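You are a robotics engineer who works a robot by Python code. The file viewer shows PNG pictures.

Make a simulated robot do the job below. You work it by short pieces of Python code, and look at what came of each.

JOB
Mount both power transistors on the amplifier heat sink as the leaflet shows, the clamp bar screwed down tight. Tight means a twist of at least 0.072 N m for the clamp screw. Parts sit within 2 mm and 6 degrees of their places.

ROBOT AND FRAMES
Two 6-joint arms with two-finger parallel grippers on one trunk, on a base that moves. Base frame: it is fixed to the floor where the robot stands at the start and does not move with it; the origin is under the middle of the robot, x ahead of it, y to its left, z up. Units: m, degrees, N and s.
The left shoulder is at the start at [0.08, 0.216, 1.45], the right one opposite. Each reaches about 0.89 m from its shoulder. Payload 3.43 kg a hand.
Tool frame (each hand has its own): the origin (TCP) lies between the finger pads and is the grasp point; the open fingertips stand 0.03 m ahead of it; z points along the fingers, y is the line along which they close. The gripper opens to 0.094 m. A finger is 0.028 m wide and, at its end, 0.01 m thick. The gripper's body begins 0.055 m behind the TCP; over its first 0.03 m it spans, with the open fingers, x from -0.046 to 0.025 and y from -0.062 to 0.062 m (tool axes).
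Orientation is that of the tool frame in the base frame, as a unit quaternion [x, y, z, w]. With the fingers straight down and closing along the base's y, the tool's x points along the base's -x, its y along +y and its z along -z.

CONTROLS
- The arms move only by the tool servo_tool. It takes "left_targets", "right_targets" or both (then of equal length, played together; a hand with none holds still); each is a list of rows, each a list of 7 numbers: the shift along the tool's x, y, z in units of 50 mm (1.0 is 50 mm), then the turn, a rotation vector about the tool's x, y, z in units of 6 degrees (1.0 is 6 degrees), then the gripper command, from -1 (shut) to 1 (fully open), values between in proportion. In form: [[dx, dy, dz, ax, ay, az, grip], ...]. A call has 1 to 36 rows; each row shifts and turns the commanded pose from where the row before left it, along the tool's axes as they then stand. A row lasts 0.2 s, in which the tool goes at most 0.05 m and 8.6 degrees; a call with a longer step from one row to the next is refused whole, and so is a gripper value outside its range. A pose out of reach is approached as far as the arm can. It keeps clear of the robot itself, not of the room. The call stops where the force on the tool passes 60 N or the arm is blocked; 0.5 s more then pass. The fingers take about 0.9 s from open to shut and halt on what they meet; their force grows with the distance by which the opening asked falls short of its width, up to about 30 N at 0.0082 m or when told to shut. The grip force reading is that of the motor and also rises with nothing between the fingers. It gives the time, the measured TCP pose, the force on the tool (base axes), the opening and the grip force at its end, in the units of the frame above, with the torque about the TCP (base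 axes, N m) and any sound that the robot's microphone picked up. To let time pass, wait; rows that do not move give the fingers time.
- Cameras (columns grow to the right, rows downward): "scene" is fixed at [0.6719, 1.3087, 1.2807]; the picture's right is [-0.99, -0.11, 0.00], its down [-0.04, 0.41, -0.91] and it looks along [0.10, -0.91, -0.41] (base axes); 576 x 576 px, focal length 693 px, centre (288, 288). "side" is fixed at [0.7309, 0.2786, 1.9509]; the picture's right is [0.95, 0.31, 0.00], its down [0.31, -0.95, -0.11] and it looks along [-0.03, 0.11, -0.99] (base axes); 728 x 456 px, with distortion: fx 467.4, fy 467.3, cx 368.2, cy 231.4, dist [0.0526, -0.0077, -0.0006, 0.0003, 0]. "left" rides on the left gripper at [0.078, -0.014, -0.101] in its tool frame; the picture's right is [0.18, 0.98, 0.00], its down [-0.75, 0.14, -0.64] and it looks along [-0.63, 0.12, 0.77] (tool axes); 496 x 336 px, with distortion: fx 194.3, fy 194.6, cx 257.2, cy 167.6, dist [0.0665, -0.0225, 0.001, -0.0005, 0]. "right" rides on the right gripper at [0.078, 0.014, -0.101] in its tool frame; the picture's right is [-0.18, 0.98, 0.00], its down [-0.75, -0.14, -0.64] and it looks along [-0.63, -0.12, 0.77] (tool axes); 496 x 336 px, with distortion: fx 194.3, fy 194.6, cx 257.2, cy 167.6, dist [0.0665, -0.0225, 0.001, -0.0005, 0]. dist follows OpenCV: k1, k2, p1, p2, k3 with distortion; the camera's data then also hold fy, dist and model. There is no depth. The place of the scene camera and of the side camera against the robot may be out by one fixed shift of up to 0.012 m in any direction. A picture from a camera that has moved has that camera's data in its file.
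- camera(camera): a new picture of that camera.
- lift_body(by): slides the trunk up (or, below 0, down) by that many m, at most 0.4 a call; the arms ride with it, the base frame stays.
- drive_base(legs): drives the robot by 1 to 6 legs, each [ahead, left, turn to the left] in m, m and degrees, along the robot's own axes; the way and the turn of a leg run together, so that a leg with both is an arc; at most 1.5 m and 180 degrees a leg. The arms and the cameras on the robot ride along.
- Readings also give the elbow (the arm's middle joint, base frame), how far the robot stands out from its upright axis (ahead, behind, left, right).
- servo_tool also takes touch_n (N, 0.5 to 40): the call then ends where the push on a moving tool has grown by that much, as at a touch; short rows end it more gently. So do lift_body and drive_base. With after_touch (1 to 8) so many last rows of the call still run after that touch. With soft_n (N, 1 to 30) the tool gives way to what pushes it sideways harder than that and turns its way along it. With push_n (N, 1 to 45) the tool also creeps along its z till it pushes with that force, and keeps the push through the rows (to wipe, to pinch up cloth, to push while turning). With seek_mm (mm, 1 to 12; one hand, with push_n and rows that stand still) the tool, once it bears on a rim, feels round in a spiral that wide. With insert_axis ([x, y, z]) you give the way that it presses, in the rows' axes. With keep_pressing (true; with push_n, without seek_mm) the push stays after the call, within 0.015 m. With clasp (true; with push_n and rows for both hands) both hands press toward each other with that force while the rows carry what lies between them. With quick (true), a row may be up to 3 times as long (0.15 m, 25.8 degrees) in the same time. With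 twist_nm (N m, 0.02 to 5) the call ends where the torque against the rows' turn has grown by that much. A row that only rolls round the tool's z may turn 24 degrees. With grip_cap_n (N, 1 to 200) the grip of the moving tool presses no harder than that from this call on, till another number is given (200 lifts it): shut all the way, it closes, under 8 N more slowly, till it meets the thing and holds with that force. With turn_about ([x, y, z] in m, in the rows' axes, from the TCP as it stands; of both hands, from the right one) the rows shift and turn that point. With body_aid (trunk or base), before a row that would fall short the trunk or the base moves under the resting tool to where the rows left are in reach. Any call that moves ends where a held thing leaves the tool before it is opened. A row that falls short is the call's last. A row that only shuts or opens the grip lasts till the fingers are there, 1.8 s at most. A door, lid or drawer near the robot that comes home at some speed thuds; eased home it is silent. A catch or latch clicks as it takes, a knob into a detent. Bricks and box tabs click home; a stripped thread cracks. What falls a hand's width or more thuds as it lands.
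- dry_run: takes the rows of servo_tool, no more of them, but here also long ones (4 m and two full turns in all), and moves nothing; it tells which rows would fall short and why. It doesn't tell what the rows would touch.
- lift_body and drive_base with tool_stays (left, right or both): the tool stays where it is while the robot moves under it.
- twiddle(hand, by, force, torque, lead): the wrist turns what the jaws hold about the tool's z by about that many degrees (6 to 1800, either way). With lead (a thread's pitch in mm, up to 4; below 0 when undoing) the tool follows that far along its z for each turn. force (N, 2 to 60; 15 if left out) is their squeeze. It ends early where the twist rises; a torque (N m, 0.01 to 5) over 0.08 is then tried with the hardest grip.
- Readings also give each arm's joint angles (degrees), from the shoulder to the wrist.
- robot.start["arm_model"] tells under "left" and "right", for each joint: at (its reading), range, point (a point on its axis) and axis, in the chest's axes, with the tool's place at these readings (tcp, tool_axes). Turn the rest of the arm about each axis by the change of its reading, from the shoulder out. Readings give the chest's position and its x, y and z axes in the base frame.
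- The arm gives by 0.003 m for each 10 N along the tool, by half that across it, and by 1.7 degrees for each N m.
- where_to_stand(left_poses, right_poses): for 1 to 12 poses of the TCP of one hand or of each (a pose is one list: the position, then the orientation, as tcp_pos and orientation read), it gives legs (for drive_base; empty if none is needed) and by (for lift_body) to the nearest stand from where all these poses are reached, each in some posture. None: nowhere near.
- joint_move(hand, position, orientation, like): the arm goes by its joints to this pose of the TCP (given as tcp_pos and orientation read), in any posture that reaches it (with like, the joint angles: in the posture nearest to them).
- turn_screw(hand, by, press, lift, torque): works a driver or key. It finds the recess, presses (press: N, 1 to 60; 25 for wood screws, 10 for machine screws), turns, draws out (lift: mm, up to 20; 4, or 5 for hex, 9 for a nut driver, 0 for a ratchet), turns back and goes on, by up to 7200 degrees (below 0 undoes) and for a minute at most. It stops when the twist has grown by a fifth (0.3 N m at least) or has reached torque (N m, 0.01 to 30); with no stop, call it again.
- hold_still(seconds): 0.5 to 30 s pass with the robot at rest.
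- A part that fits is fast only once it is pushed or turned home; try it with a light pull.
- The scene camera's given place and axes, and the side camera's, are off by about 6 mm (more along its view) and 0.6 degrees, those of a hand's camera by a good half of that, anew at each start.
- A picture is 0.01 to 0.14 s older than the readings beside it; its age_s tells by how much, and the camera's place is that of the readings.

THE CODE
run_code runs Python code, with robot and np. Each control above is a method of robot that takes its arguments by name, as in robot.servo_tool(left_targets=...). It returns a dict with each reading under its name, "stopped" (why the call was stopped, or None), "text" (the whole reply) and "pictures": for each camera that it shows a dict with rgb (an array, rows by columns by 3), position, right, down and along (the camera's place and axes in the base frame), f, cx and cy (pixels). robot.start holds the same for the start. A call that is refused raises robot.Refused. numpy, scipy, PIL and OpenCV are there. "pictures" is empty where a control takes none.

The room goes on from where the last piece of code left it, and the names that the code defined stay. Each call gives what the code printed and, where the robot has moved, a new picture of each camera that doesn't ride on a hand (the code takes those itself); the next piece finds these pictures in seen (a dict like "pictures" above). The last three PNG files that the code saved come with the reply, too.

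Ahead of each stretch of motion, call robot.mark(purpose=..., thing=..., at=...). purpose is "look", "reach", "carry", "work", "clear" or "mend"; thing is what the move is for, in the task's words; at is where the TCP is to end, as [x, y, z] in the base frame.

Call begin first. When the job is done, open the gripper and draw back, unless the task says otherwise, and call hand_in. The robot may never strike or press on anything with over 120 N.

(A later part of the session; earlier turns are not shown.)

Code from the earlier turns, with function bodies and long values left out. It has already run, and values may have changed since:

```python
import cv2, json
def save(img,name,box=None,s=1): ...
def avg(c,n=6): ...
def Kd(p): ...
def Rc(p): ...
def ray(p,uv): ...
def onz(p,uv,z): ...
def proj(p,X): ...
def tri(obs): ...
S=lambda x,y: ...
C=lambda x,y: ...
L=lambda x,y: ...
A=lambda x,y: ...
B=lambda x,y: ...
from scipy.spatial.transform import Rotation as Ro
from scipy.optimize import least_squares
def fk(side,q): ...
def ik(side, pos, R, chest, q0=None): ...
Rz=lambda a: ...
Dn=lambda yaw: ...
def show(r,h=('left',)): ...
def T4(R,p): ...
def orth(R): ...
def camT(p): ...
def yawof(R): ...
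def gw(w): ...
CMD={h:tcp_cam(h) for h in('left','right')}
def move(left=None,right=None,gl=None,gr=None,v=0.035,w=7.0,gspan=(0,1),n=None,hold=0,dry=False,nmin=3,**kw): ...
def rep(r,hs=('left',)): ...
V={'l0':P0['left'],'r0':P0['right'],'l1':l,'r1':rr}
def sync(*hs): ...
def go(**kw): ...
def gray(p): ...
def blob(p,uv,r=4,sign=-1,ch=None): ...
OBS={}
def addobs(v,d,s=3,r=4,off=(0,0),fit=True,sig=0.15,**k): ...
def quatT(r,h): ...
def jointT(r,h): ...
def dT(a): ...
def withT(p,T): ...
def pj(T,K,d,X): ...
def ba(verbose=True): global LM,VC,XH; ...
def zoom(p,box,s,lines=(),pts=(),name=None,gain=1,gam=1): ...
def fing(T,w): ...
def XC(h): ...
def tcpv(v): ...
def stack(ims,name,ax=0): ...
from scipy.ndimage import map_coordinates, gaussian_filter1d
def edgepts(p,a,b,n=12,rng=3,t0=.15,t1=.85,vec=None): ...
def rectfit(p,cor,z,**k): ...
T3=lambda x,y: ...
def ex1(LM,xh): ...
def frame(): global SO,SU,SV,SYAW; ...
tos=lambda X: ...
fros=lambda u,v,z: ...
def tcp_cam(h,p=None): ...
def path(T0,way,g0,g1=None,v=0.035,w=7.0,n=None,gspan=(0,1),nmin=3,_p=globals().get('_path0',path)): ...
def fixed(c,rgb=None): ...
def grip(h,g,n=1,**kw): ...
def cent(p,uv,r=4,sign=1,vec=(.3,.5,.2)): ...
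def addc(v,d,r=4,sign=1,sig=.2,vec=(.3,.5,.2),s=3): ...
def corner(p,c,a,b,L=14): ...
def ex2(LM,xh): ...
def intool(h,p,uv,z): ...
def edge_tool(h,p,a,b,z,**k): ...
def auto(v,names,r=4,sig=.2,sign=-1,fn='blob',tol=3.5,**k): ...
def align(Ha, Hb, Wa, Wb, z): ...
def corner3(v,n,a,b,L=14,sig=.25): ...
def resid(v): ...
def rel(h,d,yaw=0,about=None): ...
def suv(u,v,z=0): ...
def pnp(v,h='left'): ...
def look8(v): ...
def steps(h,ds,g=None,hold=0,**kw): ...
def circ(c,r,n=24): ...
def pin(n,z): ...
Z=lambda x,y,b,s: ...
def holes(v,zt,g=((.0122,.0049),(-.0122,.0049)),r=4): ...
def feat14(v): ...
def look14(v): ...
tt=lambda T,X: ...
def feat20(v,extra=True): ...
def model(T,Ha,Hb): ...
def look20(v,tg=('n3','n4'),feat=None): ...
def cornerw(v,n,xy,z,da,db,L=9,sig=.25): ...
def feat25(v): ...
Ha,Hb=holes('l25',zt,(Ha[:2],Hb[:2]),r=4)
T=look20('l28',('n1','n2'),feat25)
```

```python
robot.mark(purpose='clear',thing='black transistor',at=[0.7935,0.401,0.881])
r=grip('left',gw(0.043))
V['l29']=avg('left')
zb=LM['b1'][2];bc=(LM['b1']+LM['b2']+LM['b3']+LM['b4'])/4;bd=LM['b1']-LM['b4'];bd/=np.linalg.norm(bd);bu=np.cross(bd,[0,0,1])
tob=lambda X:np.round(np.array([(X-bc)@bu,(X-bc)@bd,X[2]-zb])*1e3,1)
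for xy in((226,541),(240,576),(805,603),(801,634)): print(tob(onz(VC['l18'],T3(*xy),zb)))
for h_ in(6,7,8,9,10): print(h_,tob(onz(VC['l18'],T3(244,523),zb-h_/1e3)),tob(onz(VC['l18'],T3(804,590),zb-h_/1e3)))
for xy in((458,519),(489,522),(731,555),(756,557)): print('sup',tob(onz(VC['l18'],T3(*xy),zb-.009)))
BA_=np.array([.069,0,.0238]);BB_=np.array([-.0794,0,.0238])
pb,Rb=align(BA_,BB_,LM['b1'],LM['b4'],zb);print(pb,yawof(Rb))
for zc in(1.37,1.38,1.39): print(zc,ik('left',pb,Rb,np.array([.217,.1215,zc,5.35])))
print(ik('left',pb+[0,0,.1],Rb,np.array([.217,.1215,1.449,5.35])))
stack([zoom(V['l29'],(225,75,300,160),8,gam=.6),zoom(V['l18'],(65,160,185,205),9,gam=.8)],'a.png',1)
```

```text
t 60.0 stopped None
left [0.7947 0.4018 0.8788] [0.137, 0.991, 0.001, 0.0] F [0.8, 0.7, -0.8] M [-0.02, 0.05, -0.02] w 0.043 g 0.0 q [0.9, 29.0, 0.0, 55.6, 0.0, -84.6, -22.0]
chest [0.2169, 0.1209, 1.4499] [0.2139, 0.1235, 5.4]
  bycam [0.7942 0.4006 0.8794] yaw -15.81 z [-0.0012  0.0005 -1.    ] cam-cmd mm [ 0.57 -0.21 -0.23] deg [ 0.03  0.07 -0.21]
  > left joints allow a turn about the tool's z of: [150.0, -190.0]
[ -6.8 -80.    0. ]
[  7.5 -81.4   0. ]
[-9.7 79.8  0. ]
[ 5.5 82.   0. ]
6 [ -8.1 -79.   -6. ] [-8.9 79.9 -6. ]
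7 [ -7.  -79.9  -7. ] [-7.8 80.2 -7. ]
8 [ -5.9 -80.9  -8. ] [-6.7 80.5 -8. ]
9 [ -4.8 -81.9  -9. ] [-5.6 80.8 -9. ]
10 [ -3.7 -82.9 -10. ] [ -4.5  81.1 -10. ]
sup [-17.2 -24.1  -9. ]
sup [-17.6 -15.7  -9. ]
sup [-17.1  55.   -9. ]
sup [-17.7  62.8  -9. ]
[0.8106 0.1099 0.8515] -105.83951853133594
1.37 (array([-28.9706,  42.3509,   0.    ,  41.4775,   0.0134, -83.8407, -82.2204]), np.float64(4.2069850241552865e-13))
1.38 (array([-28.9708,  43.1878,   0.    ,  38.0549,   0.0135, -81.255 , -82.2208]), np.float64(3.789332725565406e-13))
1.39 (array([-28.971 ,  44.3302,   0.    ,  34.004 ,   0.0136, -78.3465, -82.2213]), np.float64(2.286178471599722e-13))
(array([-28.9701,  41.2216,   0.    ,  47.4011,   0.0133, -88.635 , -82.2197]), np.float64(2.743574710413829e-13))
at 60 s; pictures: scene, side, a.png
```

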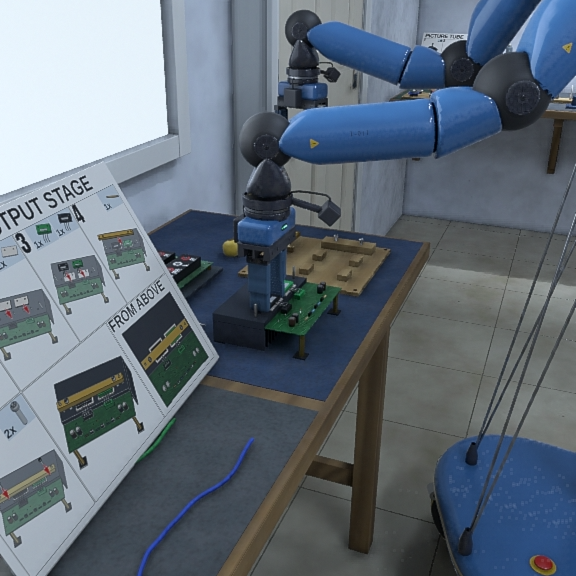

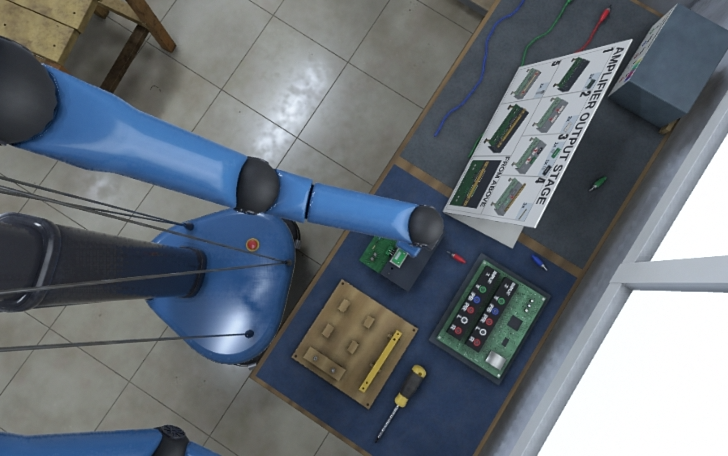

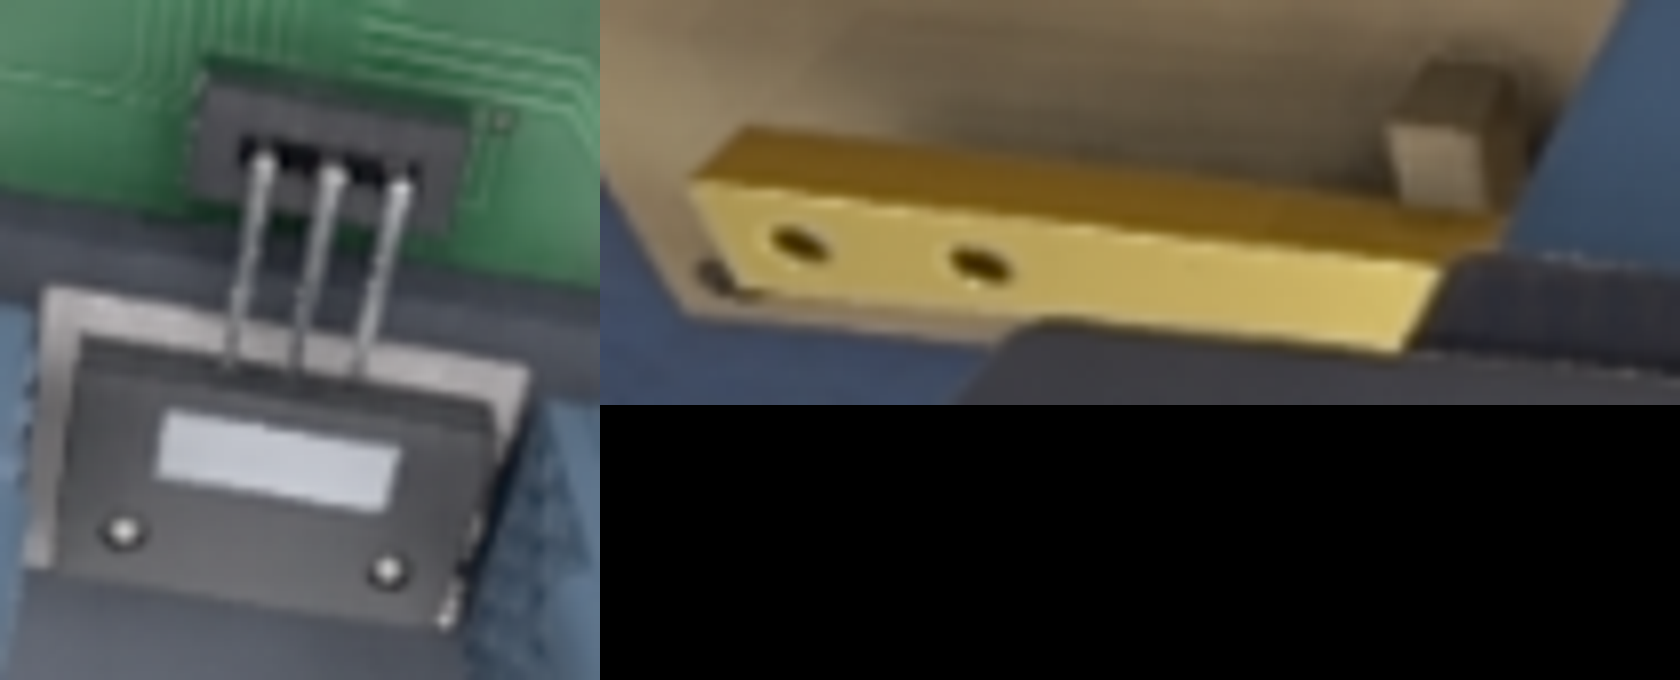

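```python
BA_[2]=BB_[2]=.0245
pb,Rb=align(BA_,BB_,LM['b1'],LM['b4'],zb)
robot.mark(purpose='reach',thing='clamp bar',at=pb.tolist())
p0=CMD['left'][:3,3];R0=CMD['left'][:3,:3]
r=go(left=[(p0+[0,0,.022],R0),(p0+[0,-.02,.045],Dn(-22)),((0.80,0.22,0.945),Dn(-70)),(pb+[0,0,.092],Rb)],gl=gw(0.032),gspan=(.35,1),v=0.035,w=8)
def lift(by,hs=('left','right'),**k):
    r=robot.lift_body(by=by,**k)
    for h in hs: CMD[h][2,3]+=by
    rep(r,hs);return r
r=lift(-0.07)
V['l30']=avg('left');save(V['l30']['rgb'],'a.png',None,3)
zoom(fixed('scene'),(235,265,315,335),14,name='b.png',gam=.7)
```

```text
t 63.3 stopped None
left [0.812  0.1079 0.9453] [0.798, 0.603, -0.001, -0.001] F [-0.1, -0.1, 0.3] M [0.02, 0.03, 0.01] w 0.0318 g 0.1 q [-29.1, 42.2, 0.0, 44.3, 0.0, -86.7, -82.1]
chest [0.2165, 0.1206, 1.45] [0.2138, 0.1234, 5.4]
  bycam [0.8119 0.1082 0.9452] yaw -105.86 z [-0.0034  0.0033 -1.    ] cam-cmd mm [ 1.33 -1.69  1.  ] deg [ 0.19  0.19 -0.02]
  > left joints allow a turn about the tool's z of: [90.0, -250.0]
t 64.7 stopped None
left [0.8109 0.1084 0.8739] [0.797, 0.604, -0.001, -0.001] F [0.5, 1.1, 0.1] M [0.0, 0.01, -0.02] w 0.0318 g 0.1 q [-29.0, 42.2, 0.0, 44.0, 0.0, -86.4, -82.0]
right [ 0.797  -0.154   0.9127] [-0.499, 0.866, 0.0, 0.0] F [0.8, 0.7, -0.4] M [-0.01, 0.0, 0.0] w 0.0939 g 0.1 q [13.4, 22.3, 0.0, 84.8, 0.0, -107.2, -68.0]
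chest [0.2168, 0.1211, 1.3808] [0.2139, 0.1235, 5.4]
  bycam [0.8103 0.1102 0.8755] yaw -105.79 z [-0.0041  0.0004 -1.    ] cam-cmd mm [-0.24  0.3   1.33] deg [0.02 0.23 0.05]
  bycam [ 0.7971 -0.1524  0.9127] yaw 60.07 z [-0.0021  0.0001 -1.    ] cam-cmd mm [-0.08 -0.32  1.24] deg [ 0.02 -0.03 -0.17]
at 65 s; pictures: scene, side, a.png, b.png
```

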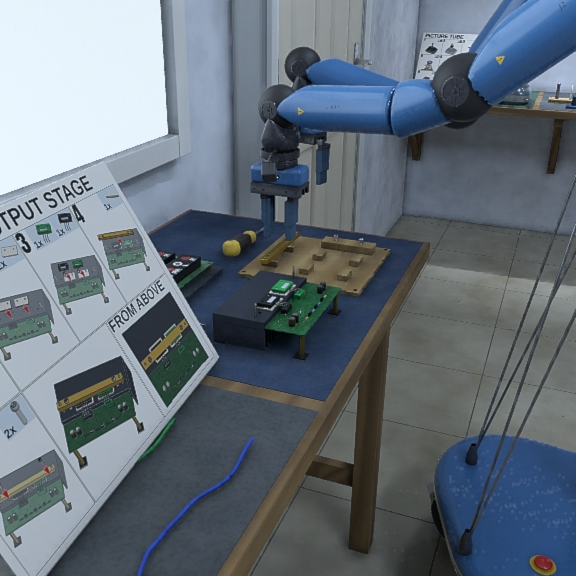

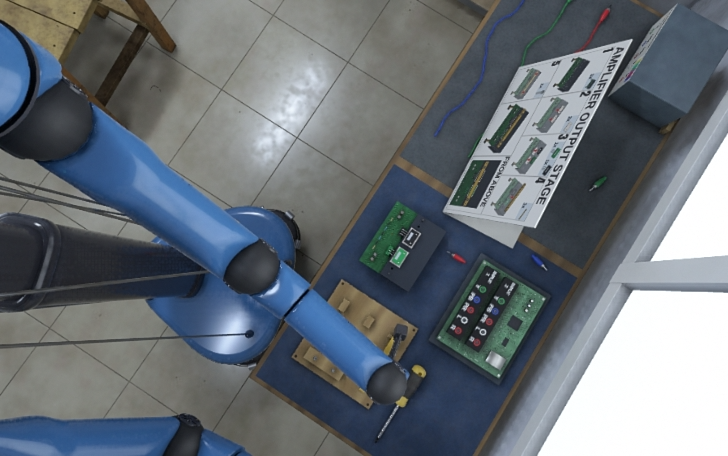

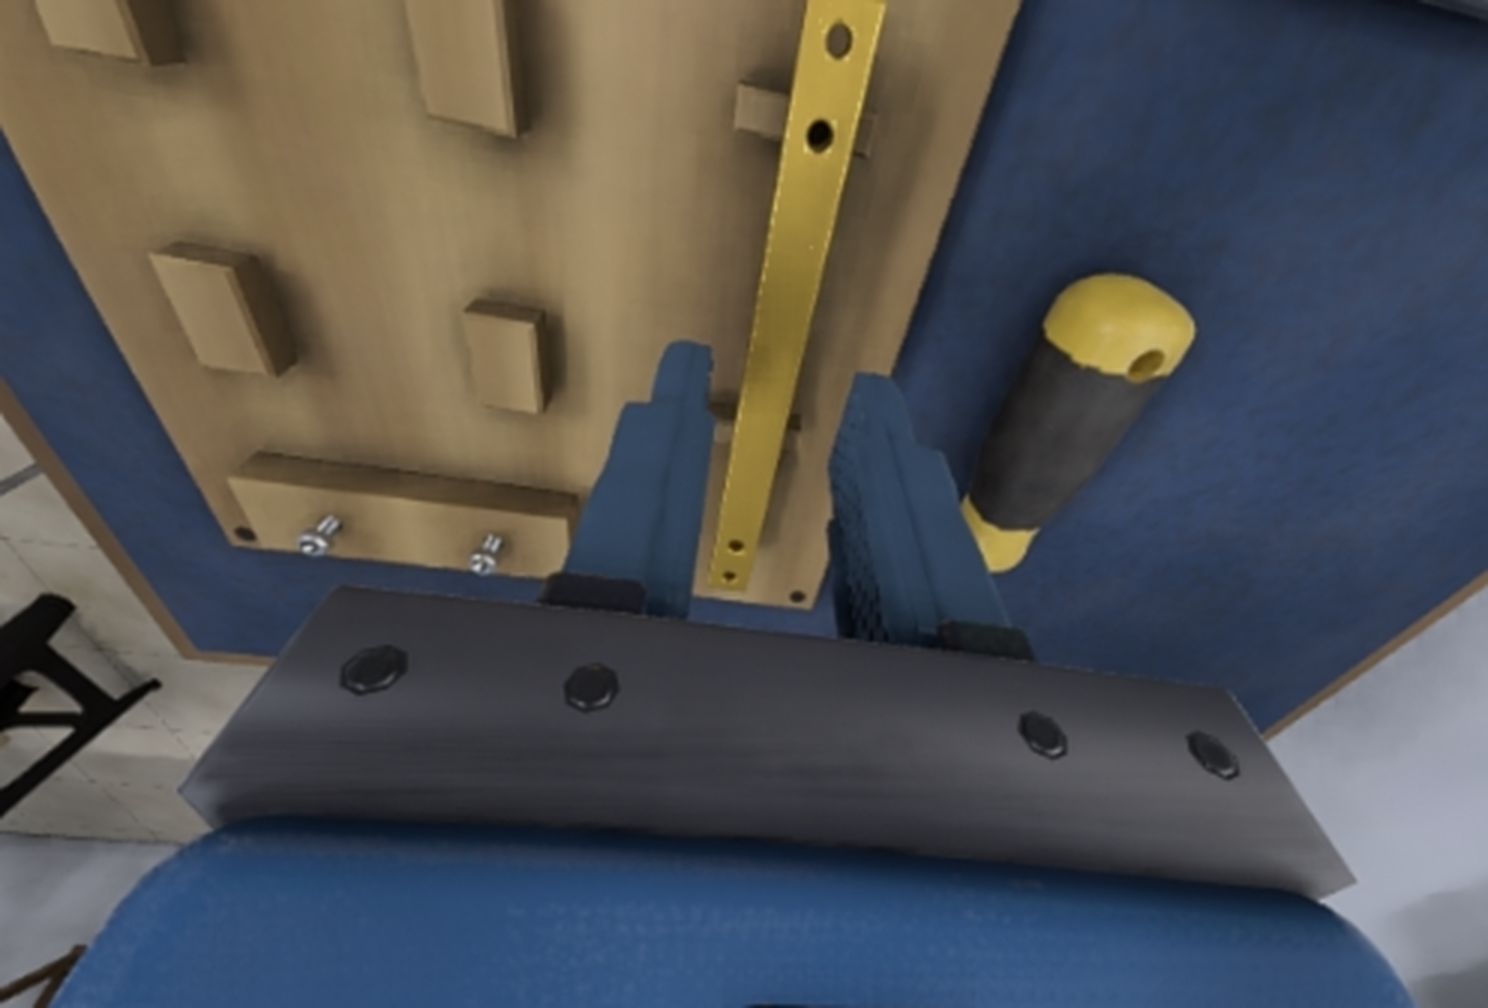

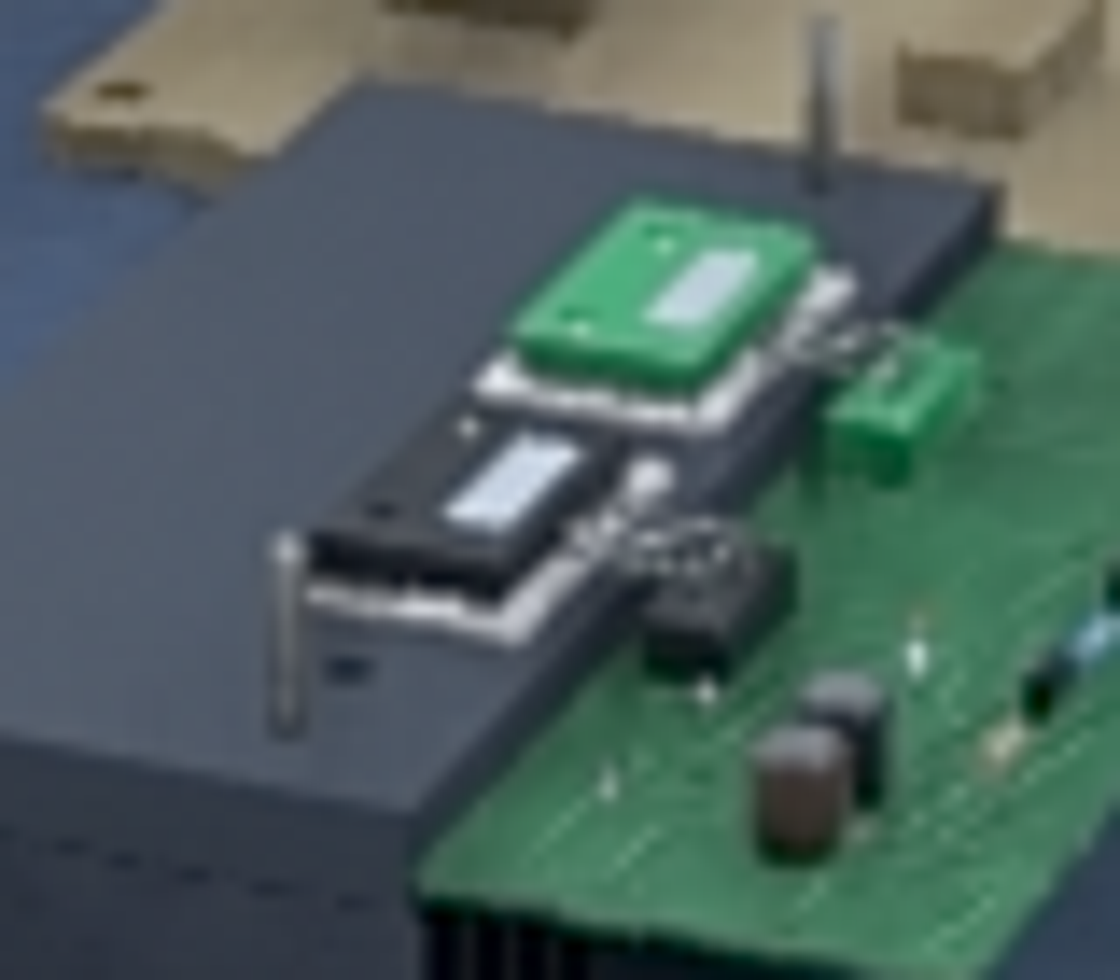

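```python
addc('l30',dict(b1=(838,39),b2=(819,135)),r=9,sign=-1,sig=.25,vec=(.5,.5,0))
addobs('l30',dict(b3=(736,545),b4=(730,576),t3=(797,596),t4=(245,534)),r=4,sig=.15)
cornerw('l30','qg',(520,138),.8184,-SU,SV) 
ba(False);frame();resid('l30')
T=tcpv('l30');print((T[:3,3]-CMD['left'][:3,3])*1e3,yawof(T[:3,:3]),T[:3,2])
zb=LM['b1'][2];pb,Rb=align(BA_,BB_,LM['b1'],LM['b4'],zb)
for n in('b1','b2','b3','b4'): print(n,tt(T,LM[n])*1e3)
CMD['left']=T4(CMD['left'][:3,:3],CMD['left'][:3,3]+.7*(T[:3,3]-CMD['left'][:3,3]))
CMD['left'][:3,:3]=Ro.from_rotvec(np.radians([.05,.15,0])).as_matrix()@CMD['left'][:3,:3]
r=go(left=[(pb,Rb)],v=0.008,hold=2)
V['l31']=avg('left');save(V['l31']['rgb'],'a.png',None,3)
```

```text
cost 603.7684951812016 XH {'l': array([-0.644 , -0.1573,  8.2332, -0.0236,  0.0455,  0.1041]), 'r': array([-0.2012,  1.4347, -0.0812, -0.0536,  0.1553,  0.2467])} sig [0.178  0.3643 0.4066 0.0576 0.0461 0.052  1.1346 1.4735 1.024  0.2431 0.1557 0.116 ]
l30 {'b1': [0.04, 0.7], 'b2': [0.06, 0.43], 'b3': [0.07, -0.11], 'b4': [0.13, -0.06], 't3': [-0.02, 0.05], 't4': [0.12, 0.0], 'qg': [-0.95, -54.87]}
[ 0.5022 -0.3649  1.2823] -105.63437975873397 [-0.0005  0.0097 -1.    ]
b1 [68.6246 -0.4826 48.2326]
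b2 [53.6466 -0.5196 48.1117]
b3 [-63.8442  -0.9689  46.9522]
b4 [-78.7324  -1.0821  46.8194]
t 66.2 stopped None
left [0.8094 0.1086 0.8522] [0.797, 0.604, -0.001, -0.001] F [-0.1, -0.4, -0.4] M [-0.03, 0.02, -0.01] w 0.0318 g 0.1 q [-29.0, 43.6, 0.0, 37.3, 0.0, -81.1, -82.0]
chest [0.2168, 0.1211, 1.3808] [0.2138, 0.1235, 5.4]
  bycam [0.8101 0.1088 0.8526] yaw -105.78 z [-0.0026 -0.0001 -1.    ] cam-cmd mm [-0.26 -1.59  0.28] deg [-0.01  0.15  0.09]
  > left joints allow a turn about the tool's z of: [90.0, -250.0]
at 66 s; pictures: scene, side, a.png
```

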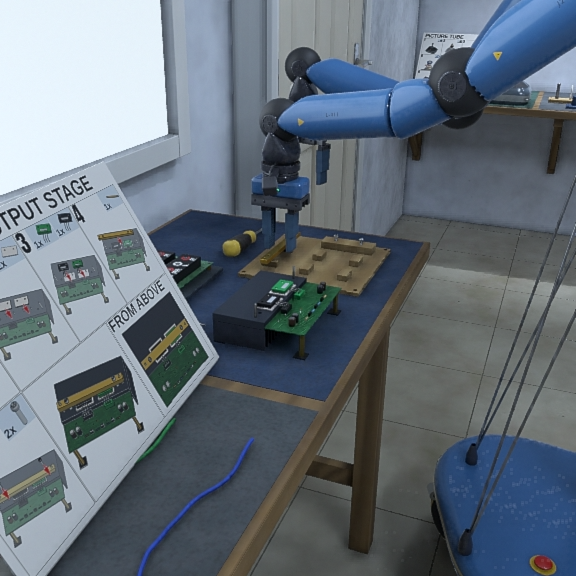

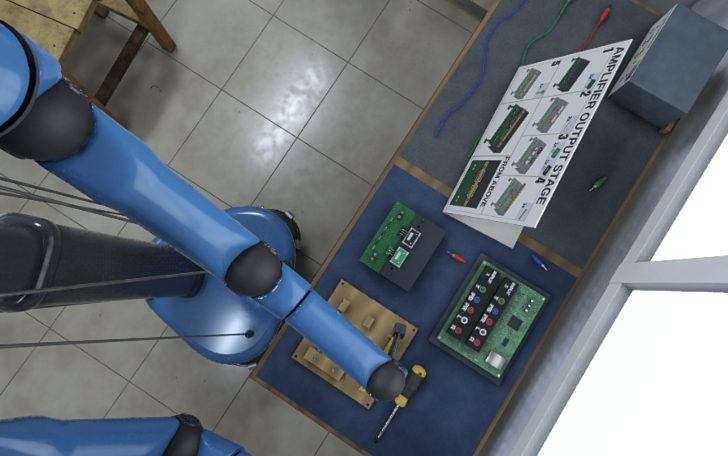

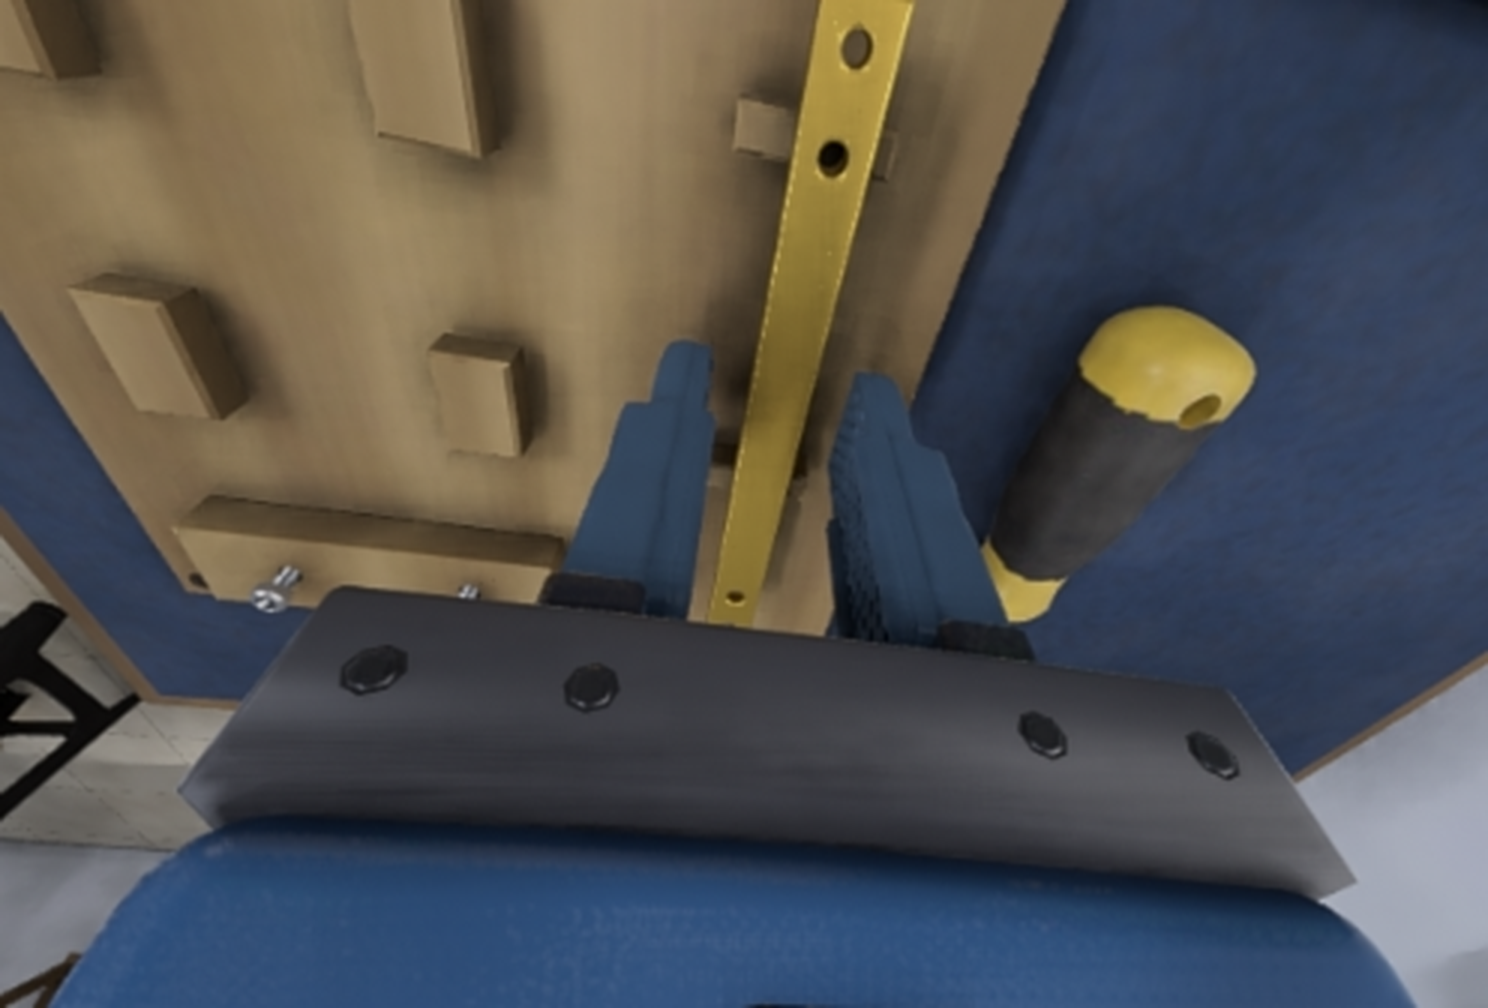

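```python
OBS.pop(('l30','qg'))
def ellfit(p,uv,r0,r1,vec=(.5,.5,0),sign=1,n=36):
    # outer rim of a dark hole: radial edge search, then ellipse fit
    g=np.asarray(p['rgb'],float)@np.array(vec);uv=np.array(uv,float)
    for it in range(2):
        s=np.arange(r0,r1,.1);E=[]
        for a in np.linspace(0,2*np.pi,n,endpoint=False):
            d=np.array([np.cos(a),np.sin(a)]);pr=map_coordinates(g,[uv[1]+s*d[1],uv[0]+s*d[0]],order=3,mode='nearest');m=sign*gaussian_filter1d(pr,3,order=1,mode='nearest')
            i=np.argmax(m);w=np.clip(m-.6*m[i],0,None)*(np.abs(s-s[i])<1);E.append(uv+d*(w@s)/w.sum())
        E=np.array(E);uv=np.array(cv2.fitEllipse(E.astype(np.float32))[0])
    return uv,E
def holecirc(q,xy,z,r0,r1,**k):
    uv,E=ellfit(q,T3(*xy),r0,r1,**k);X=np.array([onz(q,e,z) for e in E])
    s=least_squares(lambda a:(np.hypot(X[:,0]-a[0],X[:,1]-a[1])-a[2])*1e3,[*X.mean(0)[:2],.002],loss='soft_l1',f_scale=.08)
    return np.r_[s.x[:2],z],s.x[2]*2e3
for v,d in(('l30',dict(b1=(838,39),b2=(819,135))),('l31',dict(b1=(856,46),b2=(833,159)))):
    q=withT(V[v],tcp_cam('left',V[v])@XC('left'))
    for n,xy in d.items():
        c,dia=holecirc(q,xy,zb,2.5,9);print(v,n,'dia',dia);OBS[v,n]=(proj(q,c)[0],.2)
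addobs('l31',dict(b3=(735,597)),r=4,sig=.15)
for v,d in(('l30',dict(w1=(520,138),w2=(464,309),w3=(537,413),w4=(149,255),w5=(272,377),w6=(228,479))),('l31',dict(w1=(480,158),w2=(428,349),w3=(520,457),w4=(70,288),w5=(222,420),w6=(173,529)))):
    for n,(a,b) in dict(w1=(-SU,SV),w2=(SU,-SV),w3=(-SU,SV),w4=(SU,-SV),w5=(-SU,SV),w6=(SU,-SV)).items():
        if n in('w2','w4'): cornerw(v,n,d[n],.819,a,b,L=7,sig=.3)
ba(False);frame();resid('l30');resid('l31')
T=tcpv('l31');zb=LM['b1'][2]
for n in('b1','b2','b3','b4'): print(n,tt(T,LM[n])*1e3,tos(LM[n]))
r=grip('left',-1,grip_cap_n=30)
V['l32']=avg('left',8)
cornerw('l32','w2',(428,349),.819,SU,-SV,L=7,sig=.3);cornerw('l32','w4',(70,288),.819,SU,-SV,L=7,sig=.3)
print([OBS['l32',n][0]-OBS['l31',n][0] for n in('w2','w4')])
def barholes(v,z1,z3=None):
    q=withT(V[v],XC('left'));z3=z1 if z3 is None else z3
    a=holecirc(q,(856,46),z1,2.5,9);b=holecirc(q,(833,159),z1+(z3-z1)*.113,2.5,9);c=onz(q,blob(q,blob(q,T3(735,597),4),4),z3)
    print(v,a[0]*1e3,'%.2f'%a[1],b[0]*1e3,'%.2f'%b[1],c*1e3,'len %.2f'%(np.linalg.norm(a[0]-c)*1e3));return a[0],b[0],c
z1,z3=tt(T,LM['b1'])[2],tt(T,LM['b3'])[2]
barholes('l31',z1,z3);barholes('l32',z1,z3);print(np.linalg.norm(LM['b1']-LM['b3']))
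```

```text
l30 b1 dia 5.008666642729503
l30 b2 dia 5.390014645823807
l31 b1 dia 4.964889941177419
l31 b2 dia 5.377575823197099
cost 128.12062031227418 XH {'l': array([-0.5789, -0.213 ,  8.2033, -0.0322,  0.0346,  0.1079]), 'r': array([-0.5779,  2.0858, -0.1292,  0.0401,  0.155 ,  0.23  ])} sig [0.1762 0.3621 0.4047 0.0556 0.0447 0.0506 1.122  1.4616 1.0182 0.2418 0.1544 0.1149]
l30 {'b1': [0.05, 0.04], 'b2': [-0.0, 0.05], 'b3': [-0.02, -0.02], 'b4': [0.07, -0.02], 't3': [0.0, -0.03], 't4': [0.03, -0.01], 'w2': [-0.45, -0.39], 'w4': [0.11, 0.28]}
l31 {'b1': [-0.01, -0.01], 'b2': [-0.11, -0.05], 'b3': [0.05, -0.01], 'w2': [0.38, 0.33], 'w4': [-0.1, -0.25]}
b1 [69.0856  0.181  24.2004] [  94.7122 -180.5881  -18.9526]
b2 [54.0989  0.1824 24.228 ] [  94.5747 -195.5742  -18.9701]
b3 [-63.4312  -0.0941  24.2704] [  93.2096 -313.0967  -18.9335]
b4 [-78.3698  -0.17    24.291 ] [  92.9953 -328.0339  -18.9439]
t 67.0 stopped None
left [0.8102 0.1088 0.8518] [0.797, 0.604, 0.003, 0.0] F [-0.2, 0.2, -0.8] M [-0.07, 0.0, -0.02] w 0.0134 g 29.5 q [-29.1, 43.1, 0.0, 38.2, -0.2, -81.0, -81.9]
chest [0.2168, 0.1211, 1.3808] [0.2138, 0.1235, 5.4]
  bycam [0.8099 0.1106 0.851 ] yaw -105.72 z [ 0.0052  0.0012 -1.    ] cam-cmd mm [-0.49  0.23 -1.38] deg [ 0.07 -0.3   0.15]
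  > left joints allow a turn about the tool's z of: [90.0, -250.0]
corner far [1.3163 1.2193]
corner far [1.7466 1.6382]
[array([2.4436, 1.241 ]), array([1.4607, 1.4428])]
l31 [69.0835  0.1884 24.2004] 4.94 [54.0897  0.2449 24.2083] 5.35 [-63.449   -0.1373  24.2704] len 132.53
Traceback (most recent call last):
  File "code49", line 37, in <module>
    barholes('l31',z1,z3);barholes('l32',z1,z3);print(np.linalg.norm(LM['b1']-LM['b3']))
                          ~~~~~~~~^^^^^^^^^^^^^
  File "code49", line 34, in barholes
    a=holecirc(q,(856,46),z1,2.5,9);b=holecirc(q,(833,159),z1+(z3-z1)*.113,2.5,9);c=onz(q,blob(q,blob(q,T3(735,597),4),4),z3)
                                                                                          ~~~~^^^^^^^^^^^^^^^^^^^^^^^^^^^
  File "code10", line 6, in blob
    ys,xs=np.mgrid[max(0,y0-r):min(g.shape[0],y0+r+1),max(0,x0-r):min(g.shape[1],x0+r+1)]
          ~~~~~~~~^^^^^^^^^^^^^^^^^^^^^^^^^^^^^^^^^^^^^^^^^^^^^^^^^^^^^^^^^^^^^^^^^^^^^^^
ValueError: negative dimensions are not allowed
at 67 s; pictures: scene, side
```

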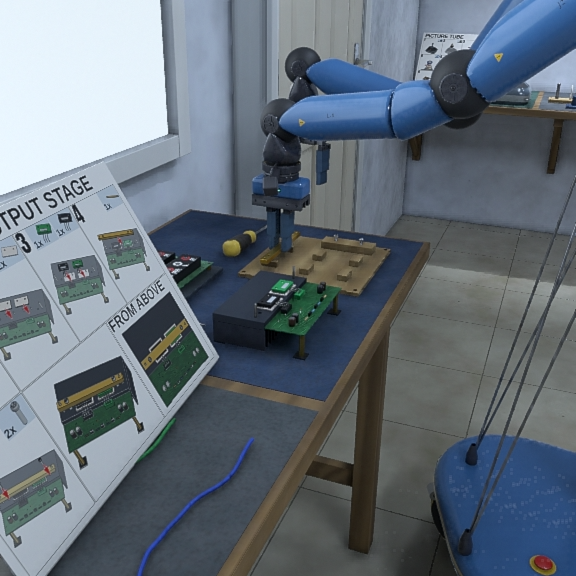

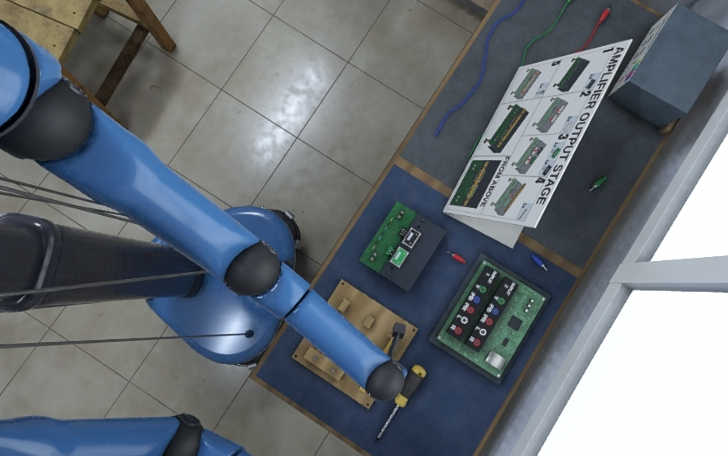

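```python
save(V['l32']['rgb'],'a.png',None,3)
```

```text
at 67 s; pictures: a.png
```

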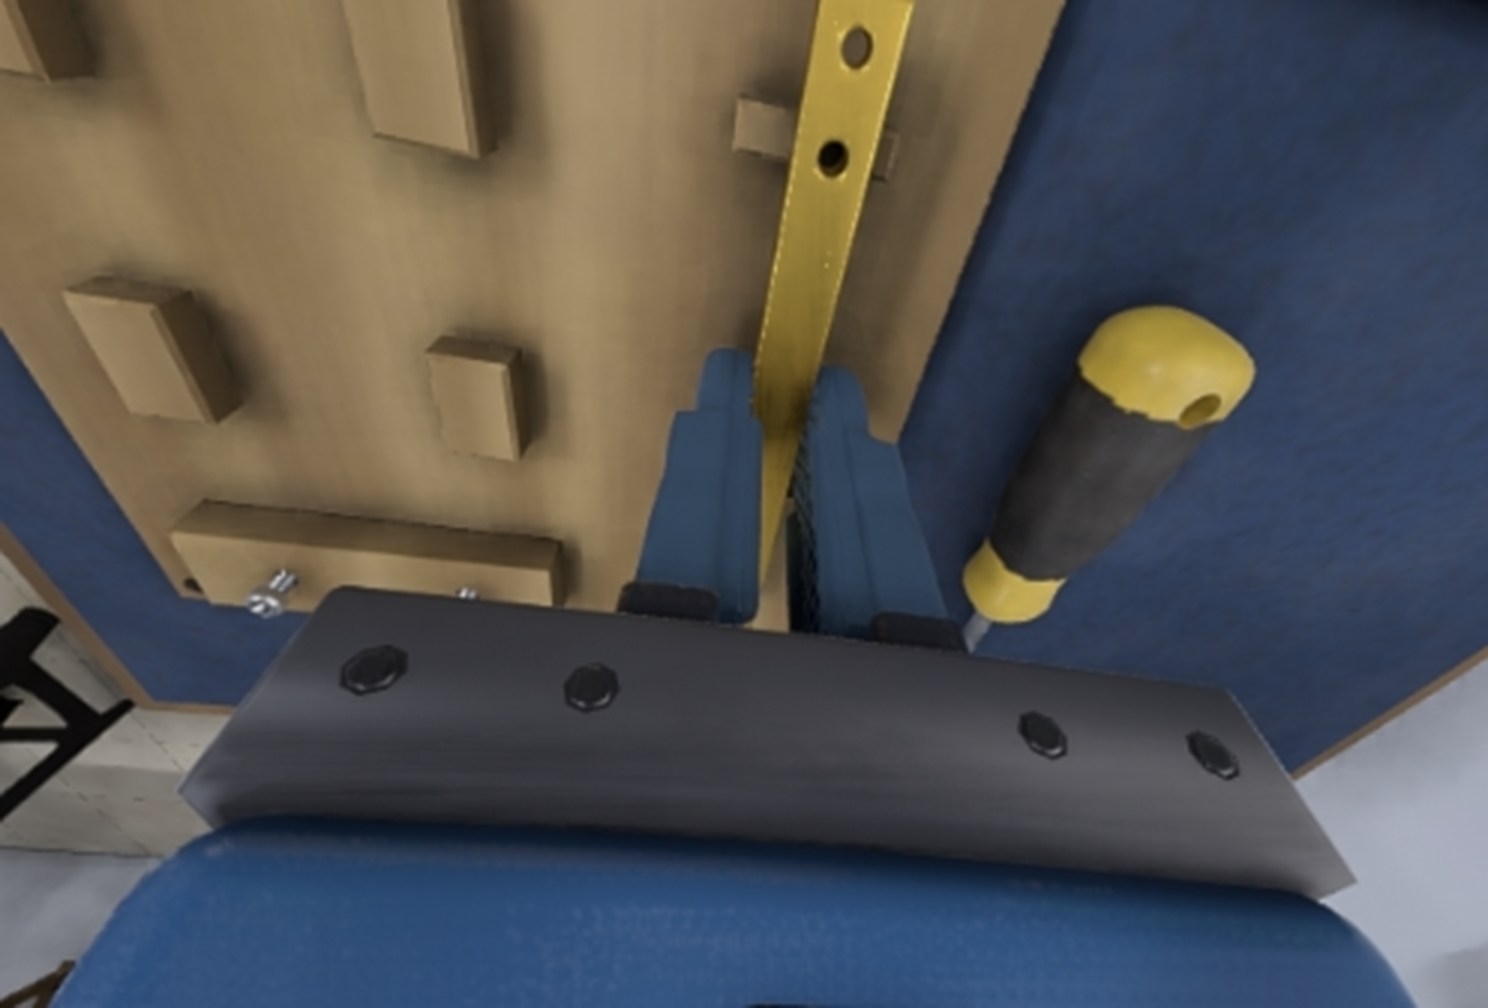

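```python
def barpose(v,z=.0234):
    q=withT(V[v],XC('left'))
    a=holecirc(q,(856,46),z,2.5,9);b=holecirc(q,(833,159),z,2.5,9)
    out=[]
    for s,x1 in((1,20),(-1,20),(1,-45)):
        e=edgepts(q,*proj(q,[(.076,s*.0072,z),(x1/1e3,s*.0072,z)]),n=40,t0=0,t1=1,vec=np.array([1,1,-1.])*(1 if s>0 else -1),rng=2.5)
        X=np.array([onz(q,x,z) for x in e])*1e3;s_=least_squares(lambda c:c[0]+c[1]*X[:,0]-X[:,1],[0,0],loss='soft_l1',f_scale=.05);out.append(s_.x)
        print('edge',s,'y0 %.2f y69 %.2f deg %.2f sd %.2f'%(s_.x[0],s_.x[0]+69*s_.x[1],np.degrees(s_.x[1]),s_.fun.std()))
    print(v,a[0]*1e3,'%.2f'%a[1],b[0]*1e3,'%.2f'%b[1]);return a[0],b[0],out
barpose('l31',.0242);a,b,o=barpose('l32')
Ha=np.array([a[0],a[1],.0234]);Hb=Ha+[-.1475,-.0003,0]
p,R=align(Ha,Hb,LM['gL'],LM['gR'],SO[2]+0.035);print(p,yawof(R))
robot.mark(purpose='carry',thing='clamp bar',at=p.tolist())
p0=CMD['left'][:3,3];R0=CMD['left'][:3,:3]
r=go(left=[(p0+[0,0,.03],R0),(p0+suv(-10,30,62),R0),(p+suv(8,-40,12),R),(p+[0,0,.005],R),(p,R)],v=0.028,hold=3)
V['l33']=avg('left',8);save(V['l33']['rgb'],'a.png',None,3)
zoom(fixed('scene'),(235,245,315,335),12,name='b.png',gam=.7)
```

```text
edge 1 y0 7.12 y69 7.20 deg 0.06 sd 0.04
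edge -1 y0 -6.90 y69 -6.78 deg 0.11 sd 0.11
edge 1 y0 7.05 y69 7.22 deg 0.14 sd 0.06
l31 [69.0835  0.1883 24.2   ] 4.94 [54.091   0.2439 24.2   ] 5.35
edge 1 y0 7.07 y69 7.04 deg -0.03 sd 0.04
edge -1 y0 -6.91 y69 -6.87 deg 0.03 sd 0.12
edge 1 y0 6.97 y69 7.06 deg 0.07 sd 0.10
l32 [69.1822  0.0708 23.4   ] 4.94 [54.2206  0.1417 23.4   ] 5.33
[0.7865 0.3794 0.9051] -105.0889251286661
t 70.5 stopped None
left [0.7889 0.3783 0.9058] [0.795, 0.607, 0.001, 0.003] F [0.2, 0.2, -1.6] M [-0.01, 0.0, 0.0] w 0.0134 g 30.2 q [-1.4, 26.4, 0.0, 76.9, 0.2, -103.1, -109.1]
chest [0.217, 0.1214, 1.3808] [0.2138, 0.1234, 5.4]
  bycam [0.7868 0.3794 0.9048] yaw -105.20 z [ 0.0039 -0.0015 -1.    ] cam-cmd mm [ 0.28 -0.07 -0.29] deg [-0.09 -0.22 -0.11]
  > left joints allow a turn about the tool's z of: [60.0, -280.0]
at 71 s; pictures: scene, side, a.png, b.png
```

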